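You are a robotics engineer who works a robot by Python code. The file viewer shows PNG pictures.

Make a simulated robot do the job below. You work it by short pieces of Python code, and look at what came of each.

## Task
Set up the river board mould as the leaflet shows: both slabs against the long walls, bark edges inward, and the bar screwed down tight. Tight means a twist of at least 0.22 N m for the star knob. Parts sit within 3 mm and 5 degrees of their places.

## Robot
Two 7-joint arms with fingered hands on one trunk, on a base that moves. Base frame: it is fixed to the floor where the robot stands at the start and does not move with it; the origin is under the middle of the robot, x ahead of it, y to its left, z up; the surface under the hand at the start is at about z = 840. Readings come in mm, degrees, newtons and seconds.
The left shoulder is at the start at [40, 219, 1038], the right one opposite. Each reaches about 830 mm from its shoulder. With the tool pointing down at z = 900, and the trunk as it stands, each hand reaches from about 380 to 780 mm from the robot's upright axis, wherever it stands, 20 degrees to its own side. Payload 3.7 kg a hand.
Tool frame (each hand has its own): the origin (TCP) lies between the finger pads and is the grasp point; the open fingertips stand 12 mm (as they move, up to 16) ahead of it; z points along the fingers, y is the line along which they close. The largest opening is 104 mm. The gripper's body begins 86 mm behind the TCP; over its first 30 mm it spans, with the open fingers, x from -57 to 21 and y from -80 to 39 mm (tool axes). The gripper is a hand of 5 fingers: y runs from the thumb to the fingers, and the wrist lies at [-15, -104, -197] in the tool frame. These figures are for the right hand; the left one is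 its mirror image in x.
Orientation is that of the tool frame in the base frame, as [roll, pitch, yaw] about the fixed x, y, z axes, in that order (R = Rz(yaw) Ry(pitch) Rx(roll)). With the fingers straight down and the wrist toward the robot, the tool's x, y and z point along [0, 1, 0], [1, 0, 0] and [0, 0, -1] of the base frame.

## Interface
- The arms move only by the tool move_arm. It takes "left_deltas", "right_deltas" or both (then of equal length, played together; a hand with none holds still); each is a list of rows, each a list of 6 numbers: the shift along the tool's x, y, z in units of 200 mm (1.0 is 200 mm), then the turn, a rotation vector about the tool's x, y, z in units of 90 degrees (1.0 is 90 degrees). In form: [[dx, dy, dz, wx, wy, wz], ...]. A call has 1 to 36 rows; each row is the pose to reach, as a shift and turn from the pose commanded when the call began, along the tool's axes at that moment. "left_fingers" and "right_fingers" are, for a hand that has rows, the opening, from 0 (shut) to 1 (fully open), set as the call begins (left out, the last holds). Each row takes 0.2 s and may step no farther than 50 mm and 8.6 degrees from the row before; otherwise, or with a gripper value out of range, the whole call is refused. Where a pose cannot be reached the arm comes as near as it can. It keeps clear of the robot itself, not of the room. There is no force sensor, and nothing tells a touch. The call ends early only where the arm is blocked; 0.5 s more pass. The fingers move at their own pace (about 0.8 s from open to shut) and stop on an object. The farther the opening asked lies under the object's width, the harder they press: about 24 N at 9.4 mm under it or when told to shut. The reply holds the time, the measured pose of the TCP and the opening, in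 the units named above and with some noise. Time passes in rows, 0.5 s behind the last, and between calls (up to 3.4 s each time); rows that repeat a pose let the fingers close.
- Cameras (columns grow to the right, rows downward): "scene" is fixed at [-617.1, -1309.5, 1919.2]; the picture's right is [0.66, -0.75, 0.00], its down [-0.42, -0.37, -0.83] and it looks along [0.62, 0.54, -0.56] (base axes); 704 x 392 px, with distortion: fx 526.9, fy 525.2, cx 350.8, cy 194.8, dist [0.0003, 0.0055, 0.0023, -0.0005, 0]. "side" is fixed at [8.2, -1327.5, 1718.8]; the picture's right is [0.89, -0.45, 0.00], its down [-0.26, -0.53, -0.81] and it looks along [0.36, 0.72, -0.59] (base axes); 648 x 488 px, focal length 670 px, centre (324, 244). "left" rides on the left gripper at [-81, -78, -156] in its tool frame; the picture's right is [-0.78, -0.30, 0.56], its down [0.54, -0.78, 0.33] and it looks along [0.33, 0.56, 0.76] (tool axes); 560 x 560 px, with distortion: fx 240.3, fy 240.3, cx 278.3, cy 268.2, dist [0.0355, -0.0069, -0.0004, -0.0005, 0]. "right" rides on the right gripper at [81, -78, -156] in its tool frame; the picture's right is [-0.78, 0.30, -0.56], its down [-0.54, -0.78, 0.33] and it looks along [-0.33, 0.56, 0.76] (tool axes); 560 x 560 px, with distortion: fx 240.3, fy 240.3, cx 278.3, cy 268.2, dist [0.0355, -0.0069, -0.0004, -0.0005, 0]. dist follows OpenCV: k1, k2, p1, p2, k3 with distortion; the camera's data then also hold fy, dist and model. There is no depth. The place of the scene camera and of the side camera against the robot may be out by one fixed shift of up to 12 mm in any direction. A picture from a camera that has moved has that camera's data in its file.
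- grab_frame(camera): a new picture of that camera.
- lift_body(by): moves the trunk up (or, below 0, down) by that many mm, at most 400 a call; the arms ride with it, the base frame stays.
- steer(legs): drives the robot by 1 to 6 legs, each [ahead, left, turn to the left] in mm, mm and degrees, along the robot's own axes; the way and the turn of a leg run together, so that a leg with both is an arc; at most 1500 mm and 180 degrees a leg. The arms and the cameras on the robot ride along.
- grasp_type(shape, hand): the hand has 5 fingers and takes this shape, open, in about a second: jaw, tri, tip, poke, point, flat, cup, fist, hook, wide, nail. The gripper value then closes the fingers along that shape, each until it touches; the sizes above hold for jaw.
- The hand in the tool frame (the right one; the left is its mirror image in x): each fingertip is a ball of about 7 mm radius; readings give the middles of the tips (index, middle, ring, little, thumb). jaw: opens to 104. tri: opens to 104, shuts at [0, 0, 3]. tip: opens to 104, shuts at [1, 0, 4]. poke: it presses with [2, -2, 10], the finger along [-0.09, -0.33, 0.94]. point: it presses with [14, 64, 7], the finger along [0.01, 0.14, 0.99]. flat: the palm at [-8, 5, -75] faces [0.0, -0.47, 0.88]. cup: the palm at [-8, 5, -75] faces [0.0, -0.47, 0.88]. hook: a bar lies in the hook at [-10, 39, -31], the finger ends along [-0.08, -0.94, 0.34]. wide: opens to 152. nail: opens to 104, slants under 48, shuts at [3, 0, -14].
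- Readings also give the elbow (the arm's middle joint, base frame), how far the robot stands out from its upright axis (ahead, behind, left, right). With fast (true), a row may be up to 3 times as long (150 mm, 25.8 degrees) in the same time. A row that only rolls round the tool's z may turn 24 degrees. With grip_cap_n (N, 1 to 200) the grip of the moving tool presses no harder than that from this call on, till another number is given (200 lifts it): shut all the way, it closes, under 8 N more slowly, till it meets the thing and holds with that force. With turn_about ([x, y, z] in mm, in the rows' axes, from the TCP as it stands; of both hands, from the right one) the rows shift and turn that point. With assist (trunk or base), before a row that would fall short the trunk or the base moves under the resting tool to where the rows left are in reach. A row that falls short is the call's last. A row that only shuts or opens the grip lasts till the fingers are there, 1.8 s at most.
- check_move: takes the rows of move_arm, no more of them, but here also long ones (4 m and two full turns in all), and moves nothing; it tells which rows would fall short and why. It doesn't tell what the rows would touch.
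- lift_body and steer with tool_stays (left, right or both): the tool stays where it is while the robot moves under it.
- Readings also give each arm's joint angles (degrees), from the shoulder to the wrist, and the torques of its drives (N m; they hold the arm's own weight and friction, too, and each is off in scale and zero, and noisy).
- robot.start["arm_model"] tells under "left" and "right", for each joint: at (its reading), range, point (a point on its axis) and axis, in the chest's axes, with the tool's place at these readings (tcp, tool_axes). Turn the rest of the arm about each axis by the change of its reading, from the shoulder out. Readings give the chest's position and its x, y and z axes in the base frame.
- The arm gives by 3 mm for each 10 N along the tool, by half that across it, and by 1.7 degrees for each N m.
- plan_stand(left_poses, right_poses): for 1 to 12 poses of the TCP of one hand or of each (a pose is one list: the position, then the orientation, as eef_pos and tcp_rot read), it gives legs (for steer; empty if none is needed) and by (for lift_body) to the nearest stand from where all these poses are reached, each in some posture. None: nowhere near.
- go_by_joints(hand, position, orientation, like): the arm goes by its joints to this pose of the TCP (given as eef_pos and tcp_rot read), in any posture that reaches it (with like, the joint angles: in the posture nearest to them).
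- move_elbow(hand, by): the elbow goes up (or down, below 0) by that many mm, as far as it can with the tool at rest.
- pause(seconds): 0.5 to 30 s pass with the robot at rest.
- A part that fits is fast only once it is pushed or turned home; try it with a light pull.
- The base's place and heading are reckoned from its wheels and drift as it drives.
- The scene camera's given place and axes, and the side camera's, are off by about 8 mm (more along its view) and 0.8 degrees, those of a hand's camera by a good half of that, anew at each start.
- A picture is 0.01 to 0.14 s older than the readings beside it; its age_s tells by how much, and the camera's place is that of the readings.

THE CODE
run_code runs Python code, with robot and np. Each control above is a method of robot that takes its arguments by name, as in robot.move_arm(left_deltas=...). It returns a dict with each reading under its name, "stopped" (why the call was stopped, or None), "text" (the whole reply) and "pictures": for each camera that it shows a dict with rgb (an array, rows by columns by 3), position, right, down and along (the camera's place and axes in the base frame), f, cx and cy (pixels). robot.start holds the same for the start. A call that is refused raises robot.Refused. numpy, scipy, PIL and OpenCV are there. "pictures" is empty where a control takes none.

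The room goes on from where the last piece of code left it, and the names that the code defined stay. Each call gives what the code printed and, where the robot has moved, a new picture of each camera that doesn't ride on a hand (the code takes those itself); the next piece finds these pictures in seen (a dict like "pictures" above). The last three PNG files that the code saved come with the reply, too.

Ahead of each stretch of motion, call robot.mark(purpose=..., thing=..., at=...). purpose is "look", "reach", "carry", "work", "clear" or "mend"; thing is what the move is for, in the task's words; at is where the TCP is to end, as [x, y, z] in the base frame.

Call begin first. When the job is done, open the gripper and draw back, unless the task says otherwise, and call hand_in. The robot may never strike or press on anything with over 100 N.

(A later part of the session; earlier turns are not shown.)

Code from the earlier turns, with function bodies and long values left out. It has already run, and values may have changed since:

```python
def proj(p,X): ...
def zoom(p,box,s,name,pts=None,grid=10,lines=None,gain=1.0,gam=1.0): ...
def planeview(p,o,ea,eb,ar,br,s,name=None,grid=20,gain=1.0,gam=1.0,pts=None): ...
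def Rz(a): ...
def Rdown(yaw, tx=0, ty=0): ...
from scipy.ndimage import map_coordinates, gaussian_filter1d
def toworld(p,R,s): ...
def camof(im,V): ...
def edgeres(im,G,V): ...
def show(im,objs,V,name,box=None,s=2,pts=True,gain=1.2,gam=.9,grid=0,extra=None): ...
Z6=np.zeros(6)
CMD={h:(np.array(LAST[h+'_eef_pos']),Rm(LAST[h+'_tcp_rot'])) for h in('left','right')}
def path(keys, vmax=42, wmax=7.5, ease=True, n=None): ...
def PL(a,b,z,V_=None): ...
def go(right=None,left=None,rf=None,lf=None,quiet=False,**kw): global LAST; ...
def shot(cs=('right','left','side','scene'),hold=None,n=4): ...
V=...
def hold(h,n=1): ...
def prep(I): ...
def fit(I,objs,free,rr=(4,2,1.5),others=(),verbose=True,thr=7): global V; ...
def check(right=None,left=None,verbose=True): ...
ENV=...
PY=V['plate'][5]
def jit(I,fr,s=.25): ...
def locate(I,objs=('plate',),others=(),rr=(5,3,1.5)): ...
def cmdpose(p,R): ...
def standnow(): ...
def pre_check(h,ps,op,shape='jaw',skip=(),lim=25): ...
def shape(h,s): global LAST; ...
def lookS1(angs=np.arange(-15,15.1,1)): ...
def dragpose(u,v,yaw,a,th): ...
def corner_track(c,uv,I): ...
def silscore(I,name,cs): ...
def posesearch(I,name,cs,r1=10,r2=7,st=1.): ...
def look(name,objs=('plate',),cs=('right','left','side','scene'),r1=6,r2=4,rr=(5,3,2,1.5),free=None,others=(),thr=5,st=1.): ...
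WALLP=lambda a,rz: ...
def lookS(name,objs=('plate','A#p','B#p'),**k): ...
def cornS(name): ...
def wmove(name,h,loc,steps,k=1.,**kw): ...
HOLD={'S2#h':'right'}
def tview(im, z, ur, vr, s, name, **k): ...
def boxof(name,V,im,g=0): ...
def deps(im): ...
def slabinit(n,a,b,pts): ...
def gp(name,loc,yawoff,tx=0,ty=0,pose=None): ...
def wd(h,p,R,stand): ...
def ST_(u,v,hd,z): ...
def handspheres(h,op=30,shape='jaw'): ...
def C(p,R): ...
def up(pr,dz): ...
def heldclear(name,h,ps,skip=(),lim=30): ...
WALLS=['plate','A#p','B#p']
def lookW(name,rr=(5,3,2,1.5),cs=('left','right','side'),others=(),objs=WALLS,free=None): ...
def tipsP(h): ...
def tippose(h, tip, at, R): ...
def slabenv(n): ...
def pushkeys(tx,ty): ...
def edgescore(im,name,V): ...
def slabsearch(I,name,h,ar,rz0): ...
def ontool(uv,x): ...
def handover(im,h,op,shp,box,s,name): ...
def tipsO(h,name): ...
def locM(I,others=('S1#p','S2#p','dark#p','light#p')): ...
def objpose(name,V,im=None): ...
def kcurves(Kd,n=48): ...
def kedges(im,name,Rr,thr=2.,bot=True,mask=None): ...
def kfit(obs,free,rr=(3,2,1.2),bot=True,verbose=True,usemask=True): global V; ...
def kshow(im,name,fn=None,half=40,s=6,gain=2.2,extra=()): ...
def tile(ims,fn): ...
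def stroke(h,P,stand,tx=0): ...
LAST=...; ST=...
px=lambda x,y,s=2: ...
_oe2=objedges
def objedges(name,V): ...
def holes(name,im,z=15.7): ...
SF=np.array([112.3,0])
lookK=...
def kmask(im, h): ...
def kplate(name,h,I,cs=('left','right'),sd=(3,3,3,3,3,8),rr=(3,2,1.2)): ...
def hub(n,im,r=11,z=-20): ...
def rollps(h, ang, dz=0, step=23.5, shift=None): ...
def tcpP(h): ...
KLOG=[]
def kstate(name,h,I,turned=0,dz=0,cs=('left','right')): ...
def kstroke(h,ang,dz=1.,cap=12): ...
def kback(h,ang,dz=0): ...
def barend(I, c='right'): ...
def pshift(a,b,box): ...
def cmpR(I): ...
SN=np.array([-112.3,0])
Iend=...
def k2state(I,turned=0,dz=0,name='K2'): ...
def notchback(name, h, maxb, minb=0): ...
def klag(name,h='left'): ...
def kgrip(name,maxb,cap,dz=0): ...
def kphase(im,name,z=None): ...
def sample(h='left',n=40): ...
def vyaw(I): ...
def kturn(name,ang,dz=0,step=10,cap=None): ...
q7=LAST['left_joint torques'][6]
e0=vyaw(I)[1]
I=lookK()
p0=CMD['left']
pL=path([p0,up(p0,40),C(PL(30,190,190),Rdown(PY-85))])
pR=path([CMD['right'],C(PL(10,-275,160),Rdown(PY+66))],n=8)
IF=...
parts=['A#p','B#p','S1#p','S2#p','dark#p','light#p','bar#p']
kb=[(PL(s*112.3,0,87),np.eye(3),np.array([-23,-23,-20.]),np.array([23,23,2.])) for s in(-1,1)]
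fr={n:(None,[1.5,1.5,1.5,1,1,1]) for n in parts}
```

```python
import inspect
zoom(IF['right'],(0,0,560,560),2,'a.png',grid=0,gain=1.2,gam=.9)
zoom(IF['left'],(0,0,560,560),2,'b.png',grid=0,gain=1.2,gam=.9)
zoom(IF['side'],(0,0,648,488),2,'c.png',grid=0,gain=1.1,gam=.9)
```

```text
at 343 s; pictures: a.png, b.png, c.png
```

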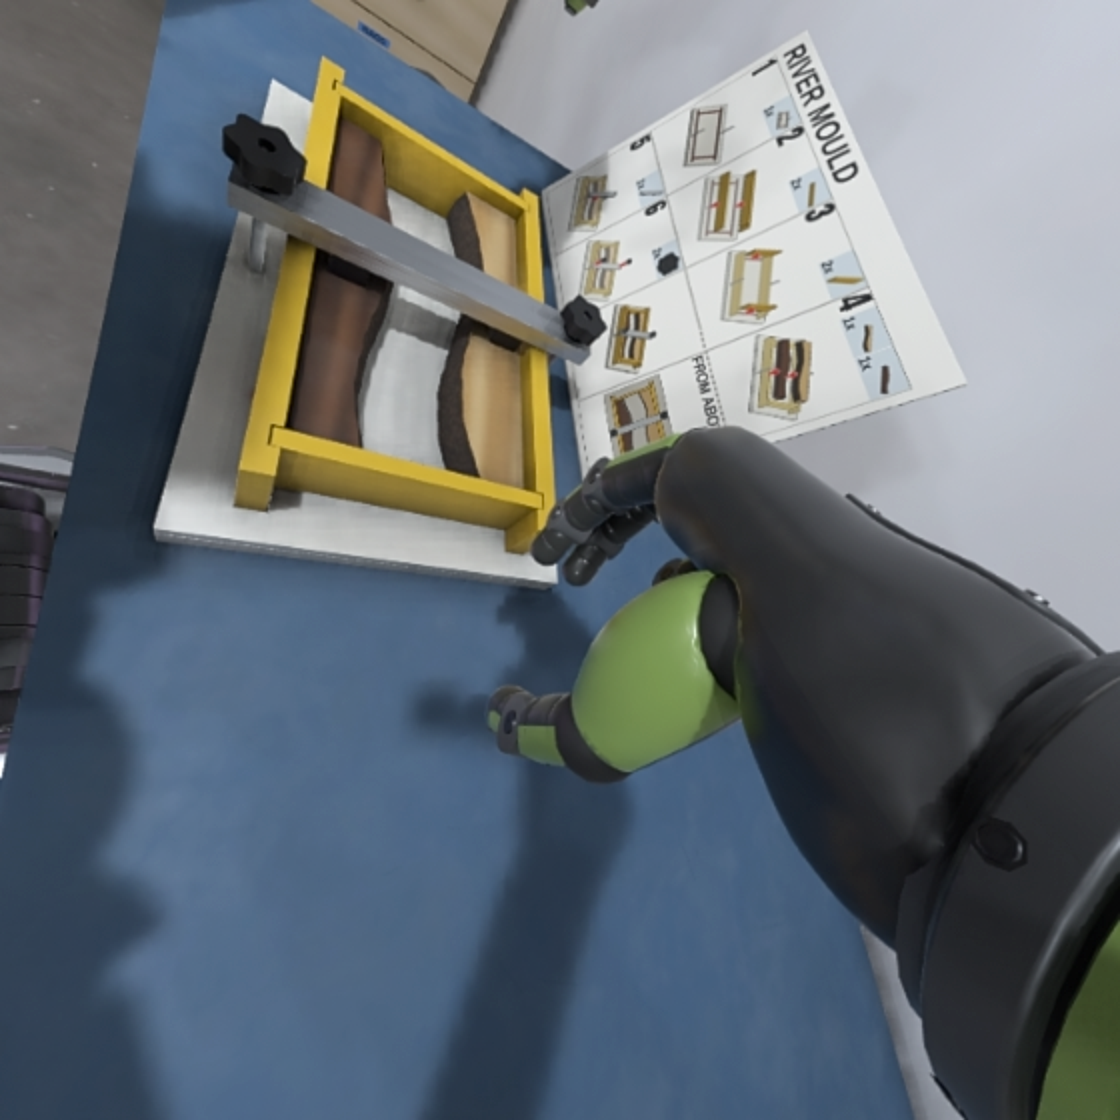

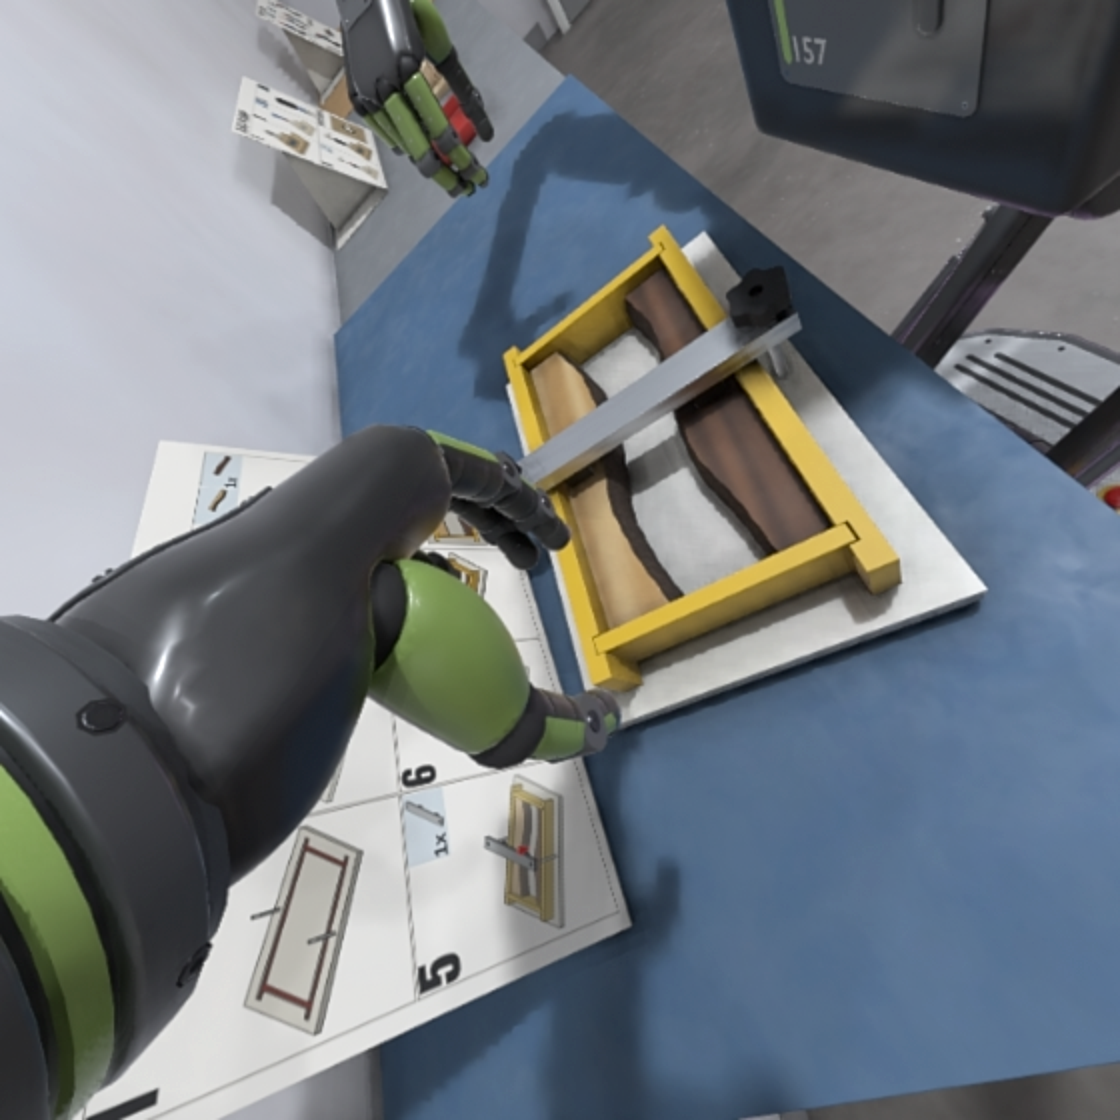

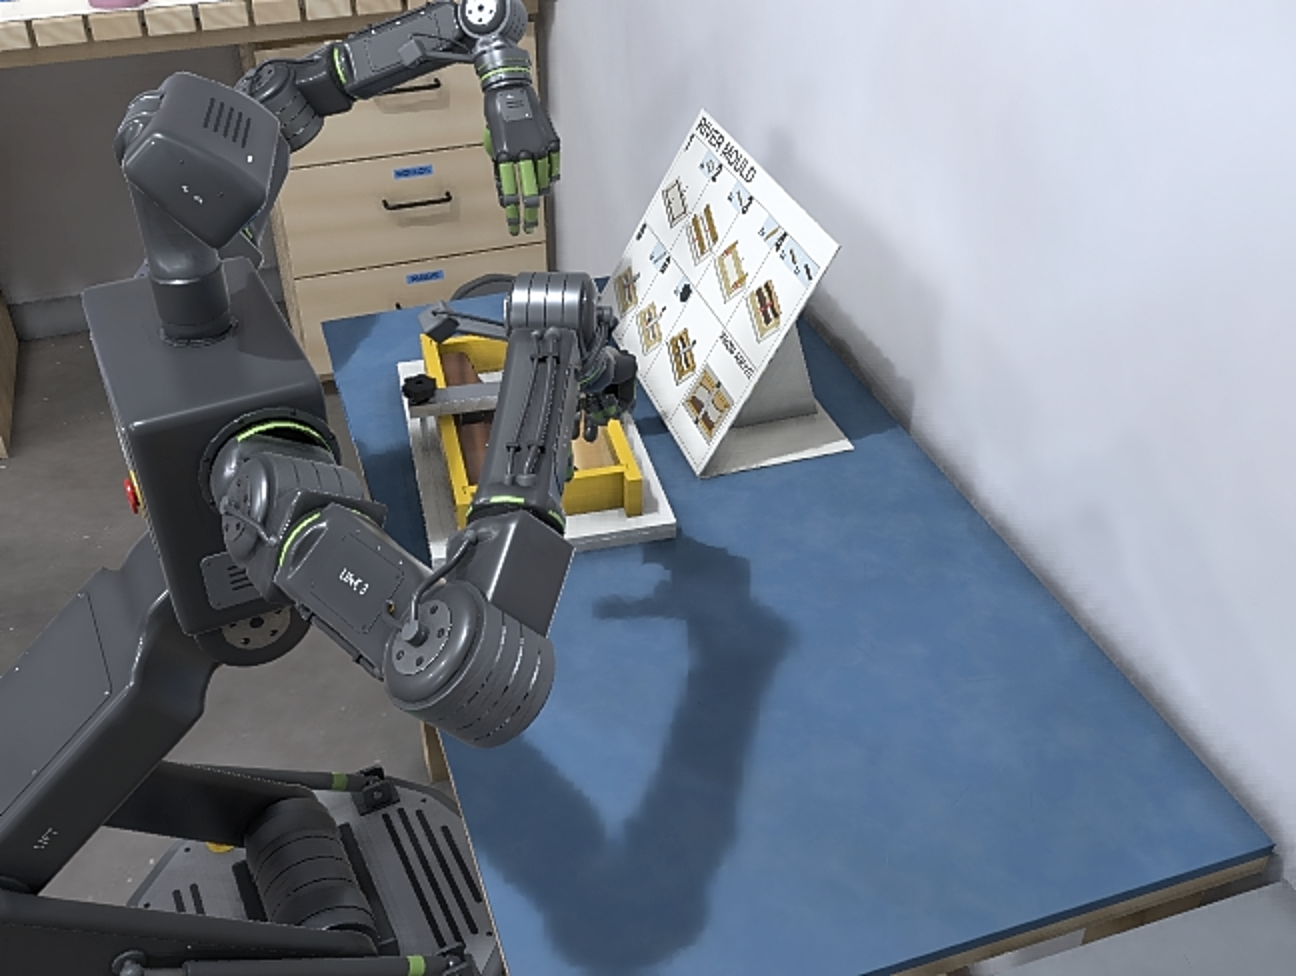

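```python
print(V['Wd'], V['Ld'], V['Sd'], V['Bd'])
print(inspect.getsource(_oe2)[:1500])
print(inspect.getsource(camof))
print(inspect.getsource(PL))
for nm_ in ['Ibar','Iref','Iref2','Iend','Ih','IK','Iknob','IF']:
    d_=globals()[nm_]
    print(nm_, list(d_.keys()) if isinstance(d_,dict) else type(d_))
    if isinstance(d_,dict):
        for c_,im_ in d_.items():
            if isinstance(im_,dict) and 'st' in im_: 
                q_=camof(im_,V); print('   ',c_,im_['st'],np.round(Rz(-PY)@(q_['position']-PL(0,0,0))))
```

```text
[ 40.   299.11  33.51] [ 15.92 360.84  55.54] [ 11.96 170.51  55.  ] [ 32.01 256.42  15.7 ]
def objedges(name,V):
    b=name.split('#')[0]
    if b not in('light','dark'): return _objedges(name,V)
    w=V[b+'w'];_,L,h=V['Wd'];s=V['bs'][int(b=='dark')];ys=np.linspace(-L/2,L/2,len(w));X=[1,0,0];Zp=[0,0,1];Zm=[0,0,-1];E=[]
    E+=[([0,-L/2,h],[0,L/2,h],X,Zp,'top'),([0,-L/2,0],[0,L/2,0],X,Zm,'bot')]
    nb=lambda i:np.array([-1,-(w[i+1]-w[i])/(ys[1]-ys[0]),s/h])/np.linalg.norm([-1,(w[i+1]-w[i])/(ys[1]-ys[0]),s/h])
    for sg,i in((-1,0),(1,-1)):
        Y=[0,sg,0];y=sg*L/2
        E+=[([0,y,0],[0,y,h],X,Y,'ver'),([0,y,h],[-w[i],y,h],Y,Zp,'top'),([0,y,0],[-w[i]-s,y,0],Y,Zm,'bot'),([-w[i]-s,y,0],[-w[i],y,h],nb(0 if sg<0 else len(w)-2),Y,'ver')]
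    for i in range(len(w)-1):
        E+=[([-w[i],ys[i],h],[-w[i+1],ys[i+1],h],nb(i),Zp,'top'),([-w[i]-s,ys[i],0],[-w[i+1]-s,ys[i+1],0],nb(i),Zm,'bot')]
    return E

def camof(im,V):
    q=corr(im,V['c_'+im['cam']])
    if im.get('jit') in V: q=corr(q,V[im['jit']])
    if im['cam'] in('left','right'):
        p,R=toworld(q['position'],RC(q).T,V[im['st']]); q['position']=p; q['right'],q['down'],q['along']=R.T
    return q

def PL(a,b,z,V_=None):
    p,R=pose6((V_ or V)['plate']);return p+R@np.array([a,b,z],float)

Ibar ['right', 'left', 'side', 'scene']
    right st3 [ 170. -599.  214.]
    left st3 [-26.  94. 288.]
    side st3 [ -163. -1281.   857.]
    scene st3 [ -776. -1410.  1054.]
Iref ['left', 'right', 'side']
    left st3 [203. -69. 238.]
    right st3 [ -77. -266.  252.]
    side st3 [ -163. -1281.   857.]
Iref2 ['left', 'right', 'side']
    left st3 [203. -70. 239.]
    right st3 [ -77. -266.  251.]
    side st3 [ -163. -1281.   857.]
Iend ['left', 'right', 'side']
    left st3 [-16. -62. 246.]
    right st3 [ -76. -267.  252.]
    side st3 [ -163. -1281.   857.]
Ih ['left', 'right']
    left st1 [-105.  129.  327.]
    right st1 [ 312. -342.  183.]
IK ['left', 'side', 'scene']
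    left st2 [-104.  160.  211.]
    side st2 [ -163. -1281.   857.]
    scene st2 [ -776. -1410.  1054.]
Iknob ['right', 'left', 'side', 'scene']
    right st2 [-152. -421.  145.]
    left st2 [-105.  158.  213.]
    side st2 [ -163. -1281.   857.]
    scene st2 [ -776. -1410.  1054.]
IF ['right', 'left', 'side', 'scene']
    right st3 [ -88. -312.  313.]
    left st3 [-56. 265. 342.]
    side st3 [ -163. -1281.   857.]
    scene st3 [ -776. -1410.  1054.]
at 343 s; pictures: none, as the robot has not moved
```

```python
Vkeep={k:np.array(v).copy() if not isinstance(v,str) else v for k,v in V.items()}
ea=PL(1,0,0)-PL(0,0,0); eb=PL(0,1,0)-PL(0,0,0)
ims=[]
for nm_,c_ in [('Ibar','left'),('Iref','right'),('Iend','right'),('IF','right'),('IF','left')]:
    im_=globals()[nm_][c_]
    print(nm_,c_,im_.get('jit'), im_.get('jit') in V, 'mask' in im_)
    q_=camof(im_,V)
    ims.append(planeview(q_,PL(0,0,33.5),ea,eb,(10,110),(-180,180),3,None,grid=10,gain=1.2))
tile(ims,'a.png')
```

```text
Ibar left jjleft True True
Iref right jjright True True
Iend right jjright True True
IF right jjright True True
IF left jjleft True True
at 343 s; pictures: a.png
```

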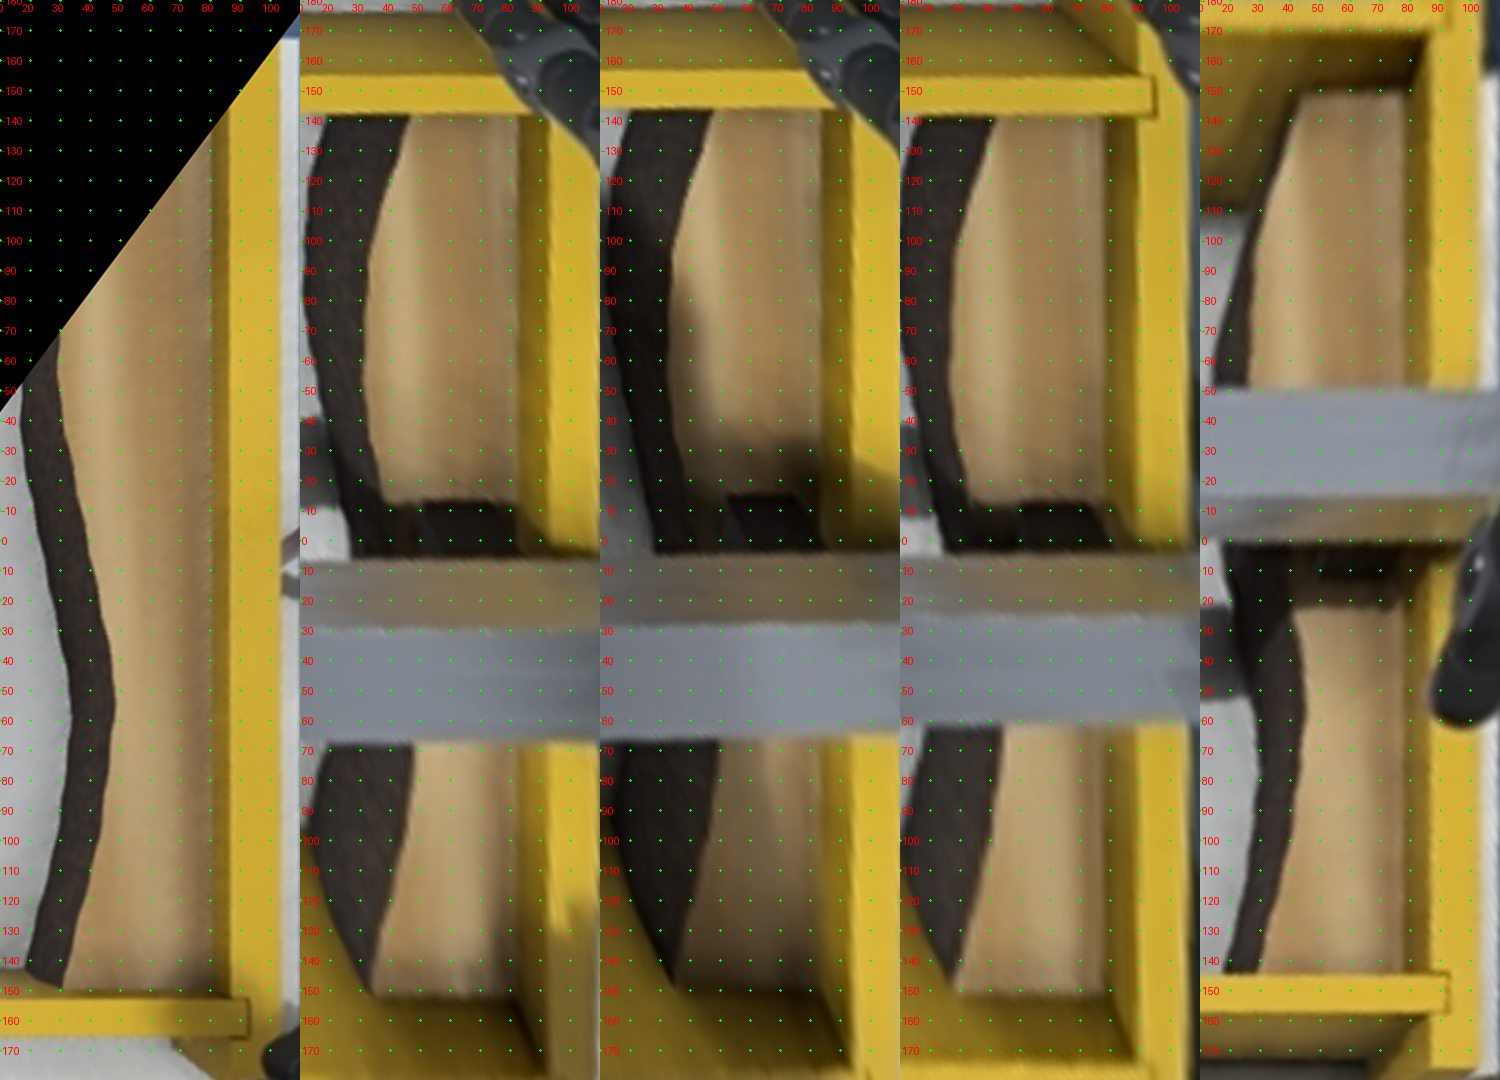

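```python
def regimg(im,tag):
    global V
    im=dict(im); im['jit']='jr'+tag; V['jr'+tag]=np.zeros(6)
    fr={'jr'+tag:(Z6,[3,3,3,.5,.5,.5])}
    fit({'x':im},WALLS,fr,rr=(6,4,2,1.5),others=['S1#p','S2#p','dark#p','light#p','bar#p'] if tag[:4]!='Ibar' else ['S1#p','S2#p','dark#p','light#p'],thr=5,verbose=False)
    return im
print(WALLS)
REG={}
ims=[]
for nm_,c_ in [('Ibar','left'),('Iref','right'),('Iend','right'),('IF','right'),('IF','left')]:
    im_=regimg(globals()[nm_][c_],nm_+c_); REG[nm_+c_]=im_
    print(nm_,c_,np.round(V['jr'+nm_+c_],2),len(edgeres(im_,im_['G'],V)),np.median(abs(edgeres(im_,im_['G'],V))))
    q_=camof(im_,V)
    cp=Rz(-PY)@(q_['position']-PL(0,0,0)); print('   cam',cp.round(1),'wall top inner edge shows at',cp[0]+(80.3-cp[0])*(cp[2]-33.5)/(cp[2]-47.3))
    ims.append(planeview(q_,PL(0,0,33.5),ea,eb,(10,110),(-180,180),3,None,grid=10,gain=1.2))
tile(ims,'a.png')
```

```text
['plate', 'A#p', 'B#p']
Ibar left [ 0.3   1.18 -0.43  0.08 -0.12 -0.1 ] 365 0.0683142797639868
   cam [-26.   95.2 286.3] wall top inner edge shows at 86.44059813349001
Iref right [-0.82  1.37  0.42  0.05 -0.04  0.12] 244 0.09241084219031824
   cam [ -78.  -265.9  251.6] wall top inner edge shows at 90.99085350117858
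Iend right [-1.89  0.08 -0.3   0.15 -0.02  0.05] 234 0.07382607625234444
   cam [ -78.3 -266.4  251.8] wall top inner edge shows at 91.00382561798455
IF right [ 0.51  1.16  0.62  0.02 -0.    0.05] 232 0.07801381989687001
   cam [ -87.8 -311.9  312.4] wall top inner edge shows at 89.05282986613035
IF left [ 0.38 -0.1  -1.71  0.03 -0.04 -0.  ] 199 0.05246159799146915
   cam [-56.2 265.2 342.2] wall top inner edge shows at 86.68696423527544
at 343 s; pictures: a.png
```

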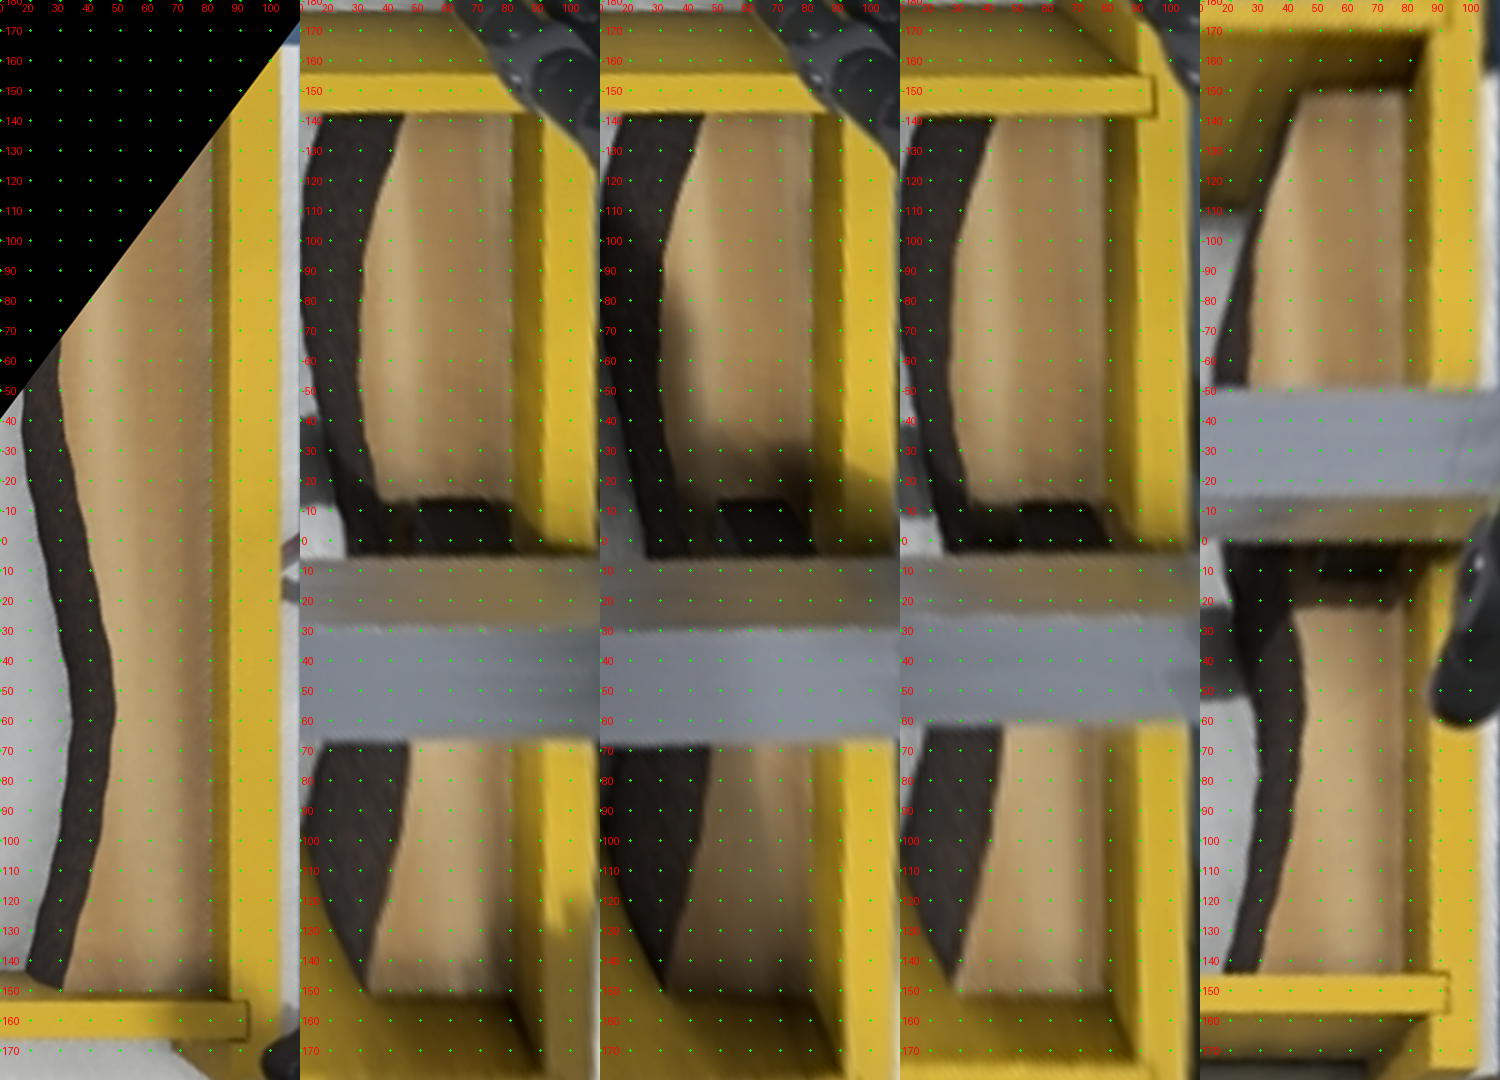

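```python
def prof(im,z,ar,bs,wb=4):
    q=camof(im,V); a=np.arange(ar[0],ar[1],.1); out=[]
    for b in bs:
        P_=[]
        for bb in np.linspace(b-wb,b+wb,9):
            X=PL(0,bb,z)+a[:,None]*ea; uv=proj(q,X)
            P_.append(np.stack([map_coordinates(im['rgb'][...,k].astype(float),[uv[:,1],uv[:,0]],order=3,prefilter=False) for k in range(3)],1))
        P_=np.mean(P_,0); g=np.linalg.norm(np.gradient(gaussian_filter1d(P_,5,axis=0),axis=0),axis=1)
        out.append(round(float(a[np.argmax(g)]),1))
    return out
bs=[-125,-100,-75,-55,75,100,125]
for k_,im_ in REG.items():
    print(k_,'bark',prof(im_,33.5,(22,54),bs,1),'straight',prof(im_,33.5,(73,83.5),bs))
ims=[]
for k_,im_ in REG.items():
    ims.append(planeview(camof(im_,V),PL(0,0,33.5),ea,eb,(-110,-10),(-180,180),3,None,grid=10,gain=1.6))
    print(k_,'dark bark',prof(im_,33.5,(-56,-18),bs,1))
tile(ims,'a.png')
print(V['lightw'].round(1),V['darkw'].round(1),V['bs'])
```

```text
Ibarleft bark [22.0, 22.0, 36.4, 29.5, 32.4, 29.1, 22.8] straight [75.1, 80.7, 80.7, 80.7, 80.8, 80.7, 80.6]
Irefright bark [40.3, 32.7, 30.0, 29.4, 46.8, 43.4, 36.9] straight [80.7, 80.7, 80.8, 80.7, 80.9, 80.5, 74.1]
Iendright bark [40.0, 32.6, 30.0, 29.5, 46.9, 43.6, 37.1] straight [80.6, 80.7, 80.8, 80.7, 80.4, 80.8, 81.6]
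IFright bark [37.2, 29.5, 27.2, 26.5, 43.6, 40.8, 34.5] straight [77.6, 77.7, 78.1, 78.0, 77.4, 77.5, 78.0]
IFleft bark [36.9, 29.4, 27.0, 26.1, 29.4, 27.0, 22.9] straight [77.8, 77.8, 77.6, 77.9, 77.6, 77.7, 77.5]
Ibarleft dark bark [-56.0, -56.0, -56.0, -56.0, -21.9, -27.1, -31.0]
Irefright dark bark [-39.5, -38.4, -35.7, -32.1, -35.7, -42.2, -45.1]
Iendright dark bark [-39.5, -43.1, -41.0, -36.9, -35.5, -40.3, -45.2]
IFright dark bark [-38.4, -38.7, -35.4, -31.6, -35.6, -38.1, -45.4]
IFleft dark bark [-41.9, -28.2, -34.5, -37.0, -21.5, -26.4, -31.7]
[35.4 40.8 49.4 50.3 51.4 46.8 41.5 36.5 31.8 34.4 37.7 43.8 50.4] [34.5 35.8 39.  44.8 51.  49.7 48.2 42.9 37.1 35.  33.5 38.  43.1] [6.94 7.5 ]
at 343 s; pictures: a.png
```

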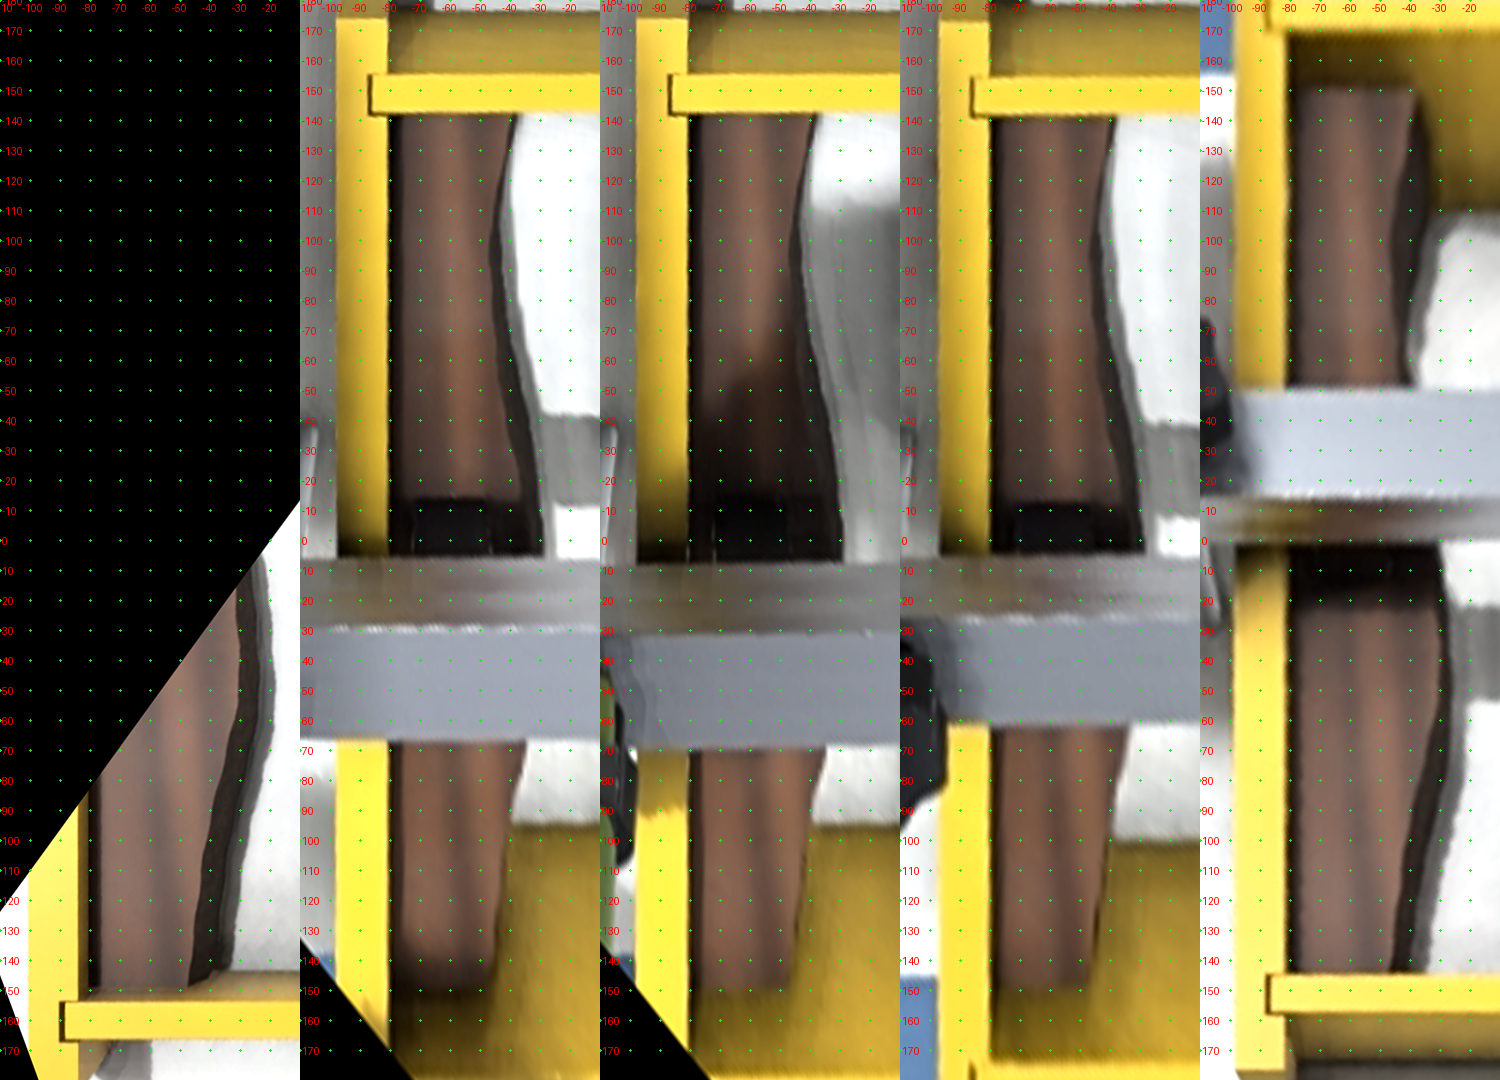

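```python
for n_,d_ in list(globals().items()):
    if isinstance(d_,dict) and n_ not in('REG','V','Vkeep'):
        for c_,im_ in d_.items():
            if isinstance(im_,dict) and im_.get('st')=='st3' and c_ in('left','right'):
                q_=camof(im_,V); print(n_,c_,np.round(Rz(-PY)@(q_['position']-PL(0,0,0))), im_.get('time'), im_.get('t'))
    elif isinstance(d_,list) and d_ and isinstance(d_[0],(dict,tuple,list)) and n_ in('KLOG','IMS'):
        print(n_,len(d_),type(d_[0]))
print(IF['right'].keys())
```

```text
I left [ 91. 113. 237.] None None
I right [ -76. -266.  251.] None None
Ibar right [ 170. -599.  214.] None None
Ibar left [-26.  94. 288.] None None
KLOG 24 <class 'tuple'>
Iref left [203. -69. 238.] None None
Iref right [ -77. -266.  252.] None None
Iref2 left [203. -70. 239.] None None
Iref2 right [ -77. -266.  251.] None None
Iend left [-16. -62. 246.] None None
Iend right [ -76. -267.  252.] None None
IF right [ -88. -312.  313.] None None
IF left [-56. 265. 342.] None None
d_ right [ -88. -312.  313.] None None
d_ left [-56. 265. 342.] None None
dict_keys(['position', 'right', 'down', 'along', 'f', 'cx', 'cy', 'fy', 'dist', 'model', 'age_s', 'rgb', 'cam', 'st', 'tcp', 'hold', 'tips', 'elb', 'sh', 'mask', 'occ', 'jit', 'G', 'kmask'])
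at 343 s; pictures: none, as the robot has not moved
```

```python
REG['Iright']=regimg(I['right'],'Iright'); REG['Ileft']=regimg(I['left'],'Ileft')
for k_ in('Iright','Ileft'):
    im_=REG[k_];print(k_,V['jr'+k_].round(2),'bark',prof(im_,33.5,(22,54),bs,1),'straight',prof(im_,33.5,(73,83.5),bs))
zoom(I['right'],(0,0,560,400),2,'a.png',grid=0,gain=1.3,gam=.85)
zoom(Iend['right'],(0,0,560,400),2,'b.png',grid=0,gain=1.3,gam=.85)
print(KLOG)
print(LAST['text'])
```

```text
Iright [ 0.05  0.84 -1.45  0.03  0.03  0.05] bark [37.4, 29.8, 27.4, 26.7, 44.0, 40.6, 34.1] straight [77.8, 77.6, 77.9, 77.9, 77.8, 77.7, 77.9]
Ileft [ 0.4  -2.79 -0.2  -0.24 -0.3   0.16] bark [36.0, 28.4, 25.8, 25.0, 40.9, 37.7, 31.1] straight [82.7, 82.0, 73.8, 77.2, 79.6, 79.5, 79.5]
[('K1', 209.4, array([112.06,  -0.71,  90.9 ,   0.08,   0.  ,   7.04]), array([ -0.21,  -0.98,  51.85,   0.34,   0.3 , -90.36])), ('K1', 218.4, array([111.83,  -0.4 ,  89.58,   0.1 ,   0.03,   8.5 ]), array([ -0.28,  -0.92,  51.44,   0.33,   0.2 , -90.31])), ('K1', 227.1, array([111.83,  -0.59,  88.71,   0.18,   0.02,   8.09]), array([ -0.32,  -0.45,  51.12,   0.41,   0.4 , -90.54])), ('K1', 235.8, array([112.19,  -0.27,  88.07,   0.24,  -0.12,   8.85]), array([ -0.21,  -0.66,  51.57,   0.29,   0.26, -90.3 ])), ('K1', 239.1, array([111.97,  -0.25,  88.09,  -0.05,  -0.59,   9.57]), array([ -0.22,  -0.91,  51.72,   0.06,  -0.4 , -89.98])), ('K1', 240.2, array([112.27,   0.47,  87.23,  -0.15,  -0.4 ,   9.45]), array([ -0.36,  -0.24,  51.37,   0.12,   0.98, -90.06])), ('K1', 241.3, array([111.81,  -0.07,  87.6 ,  -0.14,   0.34,   9.71]), array([ -0.13,  -1.14,  51.8 ,   0.06,   0.45, -90.01])), ('K1', 245.7, array([111.91,  -0.57,  87.  ,  -0.06,   0.07,   8.66]), array([ -0.17,  -1.26,  51.67,   0.28,   0.22, -90.31])), ('K1',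 248.6, array([112.35,   0.54,  86.88,   0.09,  -0.  ,  10.89]), array([ -0.06,  -0.23,  51.27,  -0.2 ,   0.53, -89.83])), ('K1', 249.6, array([112.68,   0.31,  86.92,  -0.16,   0.01,  40.81]), array([ -0.06,  -0.45,  51.75,  -0.17,   0.11, -89.99])), ('K2', 275.2, array([-112.27,    0.14,   91.36,   -0.04,    0.06,   19.41]), array([  0.33,  -0.19,  51.95,  -0.7 ,   0.37, -89.77])), ('K2', 282.7, array([-112.44,   -0.4 ,   90.8 ,    0.05,    0.03,   24.82]), array([  0.23,  -0.49,  52.09,  -0.76,   0.33, -89.67])), ('K2', 290.3, array([-112.49,   -0.43,   90.24,    0.04,    0.09,   27.57]), array([  0.23,  -0.53,  51.92,  -0.82,   0.23, -89.64])), ('K2', 297.6, array([-112.34,   -0.14,   89.54,    0.  ,    0.05,   31.  ]), array([  0.23,  -0.31,  52.19,  -0.68,   0.4 , -89.73])), ('K2', 301.5, array([-112.22,    0.16,   88.68,    0.04,   -0.04,   32.7 ]), array([  0.92,  -0.24,  52.03,  -0.2 ,  -0.29, -90.26])), ('K2', 303.5, array([-112.15,    0.09,   88.63,    0.01,   -0.04,   32.49]), array([  0.92,  -0.14,  51.9 ,  -0.25,  -0.28, -90.24])), ('K2', 309.1, array([-112.24,    0.08,   88.24,    0.05,   -0.06,   17.12]), array([  1.14,  -0.06,  52.3 ,  -0.29,  -0.21, -90.33])), ('K2', 310.4, array([-112.22,   -0.03,   88.29,    0.03,   -0.04,   15.94]), array([  1.09,   0.05,  51.96,  -0.13,  -0.25, -90.39])), ('K2', 314.6, array([-112.28,    0.27,   88.27,   -0.07,    0.01,   16.39]), array([  1.26,   0.53,  51.77,  -0.4 ,   0.31, -90.17])), ('K2', 316.3, array([-112.56,    0.35,   87.8 ,    0.04,    0.03,   48.63]), array([  0.88,   0.06,  51.62,  -0.13,   0.03, -90.33])), ('K2', 317.7, array([-112.24,    0.08,   87.5 ,    0.01,   -0.11,   17.43]), array([  1.04,   0.16,  51.37,  -0.04,  -0.27, -90.38])), ('K2', 319.0, array([-112.08,   -0.01,   87.6 ,    0.14,    0.05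,   17.  ]), array([  1.09,   0.01,  51.65,  -0.03,  -0.31, -90.37])), ('K2', 322.8, array([-112.19,    0.32,   87.71,   -0.02,    0.05,   17.08]), array([  1.34,   0.8 ,  51.58,  -0.15,   0.32, -90.15])), ('K2', 324.3, array([-112.  ,   -0.23,   88.58,    0.01,   -0.02,   40.49]), array([  1.09,  -0.81,  51.89,  -0.09,  -0.04, -90.25]))]
time_s: 343.4
left_eef_pos: [527.7, 70.8, 1051.1]
left_tcp_rot: [180.0, -0.1, -7.9]
left_opening: 59.4
left_shape: tri
left_fingertips: [[-8.4, 36.4, 4.1], [8.6, 37.0, 3.7], [24.3, -7.0, -55.3], [36.7, -8.3, -62.7], [-0.7, -38.3, 3.5]]
left_joint angles: [120.0, 54.5, -94.1, 85.0, 139.3, -93.3, -57.8]
left_joint torques: [14.22, -4.0, 6.84, -2.58, 0.73, 0.35, 0.14]
left_elbow: [316.4, 302.5, 1130.9]
right_eef_pos: [406.1, -379.5, 1024.0]
right_tcp_rot: [180.0, -0.2, 143.0]
right_opening: 49.1
right_shape: tri
right_fingertips: [[9.7, 31.0, 4.0], [-8.0, 30.4, 3.9], [-26.0, -7.4, -55.1], [-36.1, -7.8, -62.1], [0.1, -31.8, 3.5]]
right_joint angles: [150.4, 78.1, -110.6, 130.8, 122.8, -73.7, 4.3]
right_joint torques: [4.99, -8.04, 4.8, -3.06, 0.0, 0.69, -0.06]
right_elbow: [192.8, -691.9, 1107.1]
left joints allow a turn about the tool's z of: [60.0, -230.0]
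right joints allow a turn about the tool's z of: [180.0, -180.0]
trunk travel left (down, up): [-276.0, 195.0]
robot x, y, heading: [100.3, -163.6, 0.3]
stands out: [506.0, 410.0, 532.0, 595.0]
chest position: [107.3, -165.5, 1037.1]
chest axes: [[1.0, 0.0038, -0.0006], [-0.0038, 1.0, 0.0001], [0.0006, -0.0001, 1.0]]
at 343 s; pictures: a.png, b.png
```

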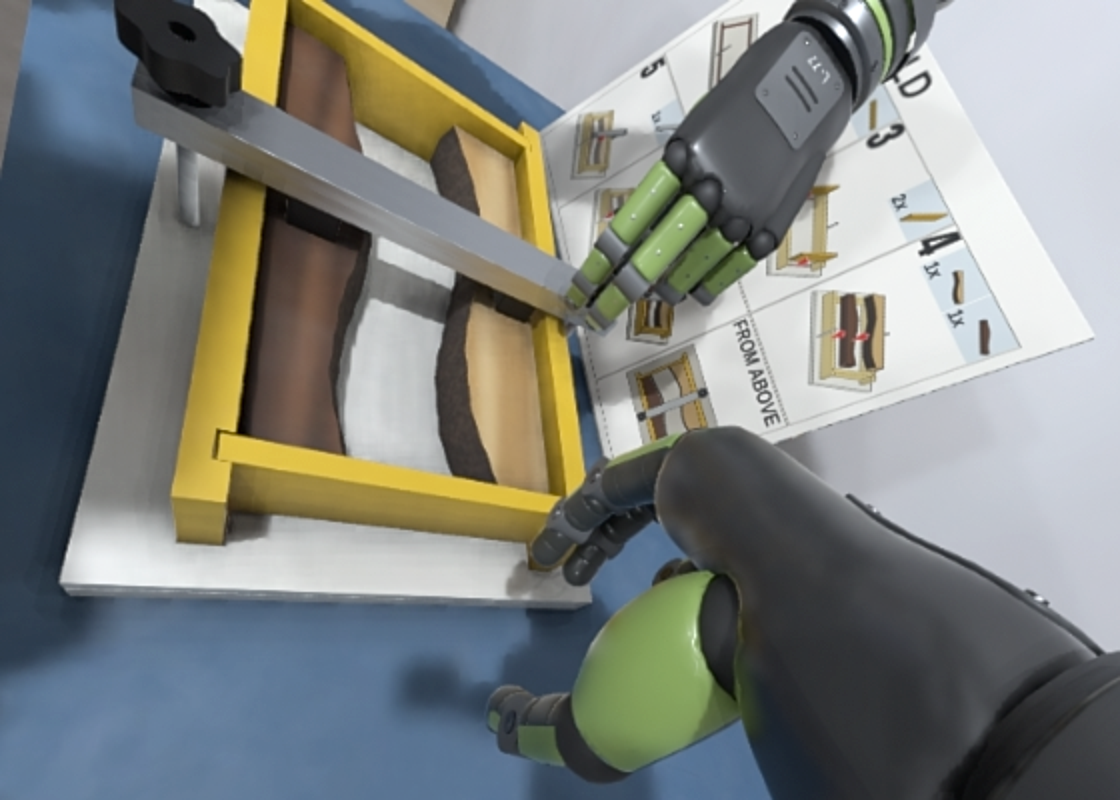

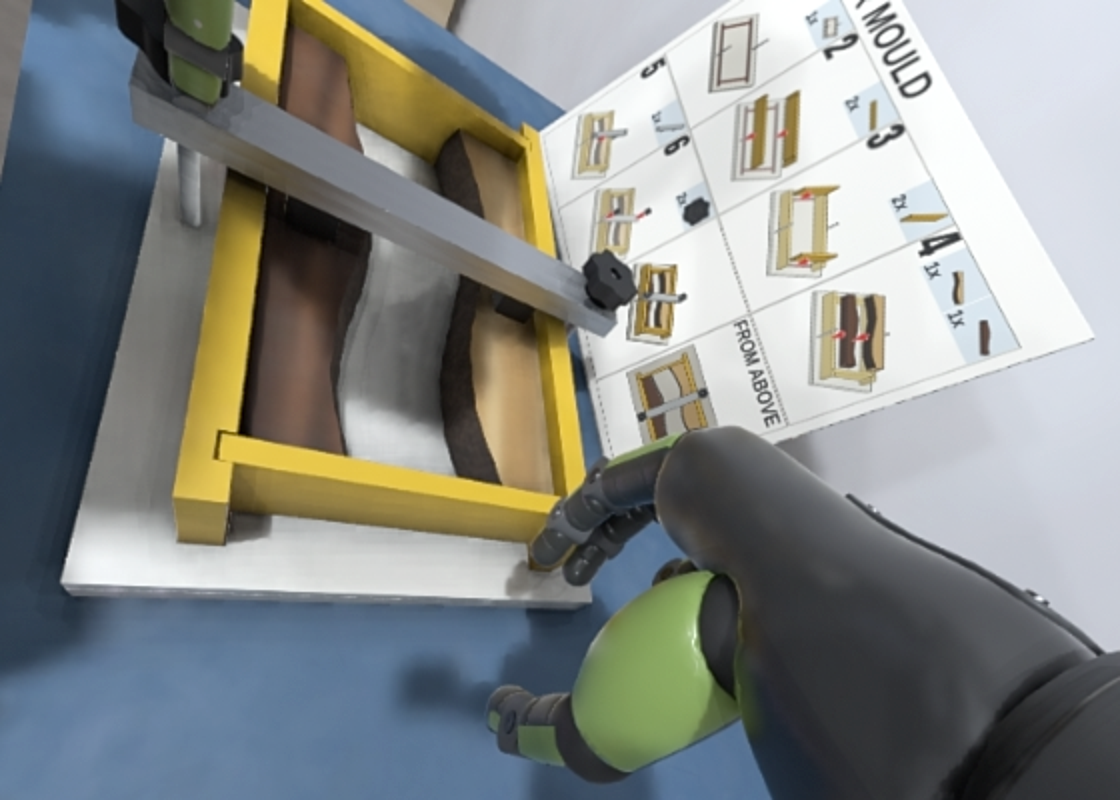

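```python
import linecache
ks_=[k for k in linecache.cache.keys() if not k.endswith('.py') or 'piece' in k or 'code' in k]
print(ks_[-20:])
print(kgrip.__code__.co_filename)
```

```text
['code155', 'code156', 'code157', 'code158', 'code159', 'code160', 'code161', 'code162', 'code163', 'code164', 'code165', 'code166', 'code167', 'code168', 'code169', 'code170', 'code171', 'code172', 'code173', 'code174']
code153
at 343 s; pictures: none, as the robot has not moved
```

```python
print({k:(np.round(Rz(-PY)@(b[0]-PL(0,0,0))),np.round(b[2]),np.round(b[3])) for k,b in ENV.items()})
print(HOLD, SF, SN)
```

```text
{'room': (array([-472.,    5., -863.]), array([  917., -2000.,     0.]), array([1100., 2000., 2500.])), 'table': (array([-472.,    5., -863.]), array([ 285., -790.,  780.]), array([908., 344., 841.])), 'leaf': (array([ 182., -104.,  -20.]), array([0., 0., 0.]), array([  3., 421., 301.])), 'lbase': (array([-472.,    5., -863.]), array([ 641., -168.,  841.]), array([833., 252., 844.])), 'strut': (array([-472.,    5., -863.]), array([696., -83., 841.]), array([825., 168., 930.])), 'plate': (array([-0.,  0., -1.]), array([-128., -200.,  -21.]), array([128., 200.,   0.])), 'studN': (array([-0.,  0., -1.]), array([-116.,   -4.,    0.]), array([-108.,    4.,   83.])), 'studF': (array([-0.,  0., -1.]), array([108.,  -4.,   0.]), array([116.,   4.,  83.])), 'A': (array([-0.,  0., -1.]), array([ -96., -180.,    0.]), array([-80., 180.,  47.])), 'B': (array([-0.,  0., -1.]), array([  80., -180.,    0.]), array([ 96., 180.,  47.])), 'S1': (array([-0.,  0., -1.]), array([-85., 150.,   0.]), array([ 85., 162.,  47.])), 'S2': (array([-0.,  0., -1.]), array([ -85., -162.,    0.]), array([  85., -150.,   47.])), 'dark': (array([-81.,   0.,  -0.]), array([ -51., -149.,    0.]), array([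  0., 149.,  33.])), 'light': (array([80.,  3.,  0.]), array([ -45., -149.,    0.]), array([  0., 149.,  33.])), 'bar': (array([ 0.,  0., 51.]), array([ -16., -128.,    0.]), array([ 16., 128.,  16.])), 'K1': (array([112.,  -0.,  87.]), array([-20., -20., -20.]), array([20., 20.,  0.])), 'K2': (array([-112.,    0.,   88.]), array([-20., -20., -20.]), array([20., 20.,  0.]))}
{} [112.3   0. ] [-112.3    0. ]
at 343 s; pictures: none, as the robot has not moved
```

```python
V['light#p']=np.array([77.75,.8,0,0,0,0.]);V['dark#p']=np.array([-80.7,.7,0,0,0,180.])
H1=V['K1#p'][5]+30+PY-180;print(H1)
g=C(PL(*SF,83.8),Rdown(H1));p0=CMD['left']
pL=path([p0,C(PL(100,30,135),Rdown(H1+2)),up(g,26),up(g,4)])
pre_check('left',pL,54,'tri',lim=15);print(len(pL))
# rehearse (no motion) the later poses: unscrewing and the right hand's push
def pushpose(a,b,z,lean=20,hd=None):
    R=Rdown(PY+90 if hd is None else hd,0,-lean);return tippose('right',(-8,7,4),(a,b,z),R)
pp_=pushpose(8,-72,21);Rw_=toworld(*pp_,V[ST])[1];print('tool z in plate',Rz(-PY)@Rw_[:,2])
def handgap(pl,pr,opl=40,opr=0):
    Cl,rl,nl=handspheres('left',opl,'tri');Cr,rr_,nr=handspheres('right',opr,'tri')
    A_=pl[0]+Cl@pl[1].T;B_=pr[0]+Cr@pr[1].T;D=np.linalg.norm(A_[:,None]-B_[None],axis=2)-rl[:,None]-rr_[None];i,j=np.unravel_index(D.argmin(),D.shape);return round(D[i,j],1),nl[i],nr[j]
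for hd in range(-140,90,30): print(hd,handgap(C(PL(*SF,83.8),Rdown(hd)),pushpose(21,-72,21)))
pR=path([CMD['right'],pushpose(5,-90,95),pushpose(8,-72,50),pushpose(8,-72,21)])+[pushpose(21,-72,21)]
pre_check('right',pR,0,'tri',lim=25)
check(right=pR)
check(left=pL)
```

```text
-110.72447861556954
left 8 rows; ik 0.0 [107.  27. -96.  80. 136. -75. -61.] {'K1': (1.3, 'index', 7)}
8
tool z in plate [ 0.34  0.   -0.94]
-140 (np.float64(32.8), 'index', 'curled')
-110 (np.float64(44.4), 'index', 'curled')
-80 (np.float64(58.0), 'index', 'curled')
-50 (np.float64(61.3), 'thumb', 'curled')
-20 (np.float64(47.9), 'thumb', 'curled')
10 (np.float64(39.4), 'thumb', 'curled')
40 (np.float64(40.6), 'thumb', 'curled')
70 (np.float64(49.2), 'curled', 'palm')
right 9 rows; ik 0.0 [ 130.   33. -121.  139.   64.  -37.   39.] {'dark': (8.3, 'index', 7), 'light': (5.4, 'middle', 8), 'bar': (10.0, 'middle', 7), 'plate': (8.7, 'index', 7)}
every row is in reach
every row is in reach
at 343 s; pictures: scene, side
```

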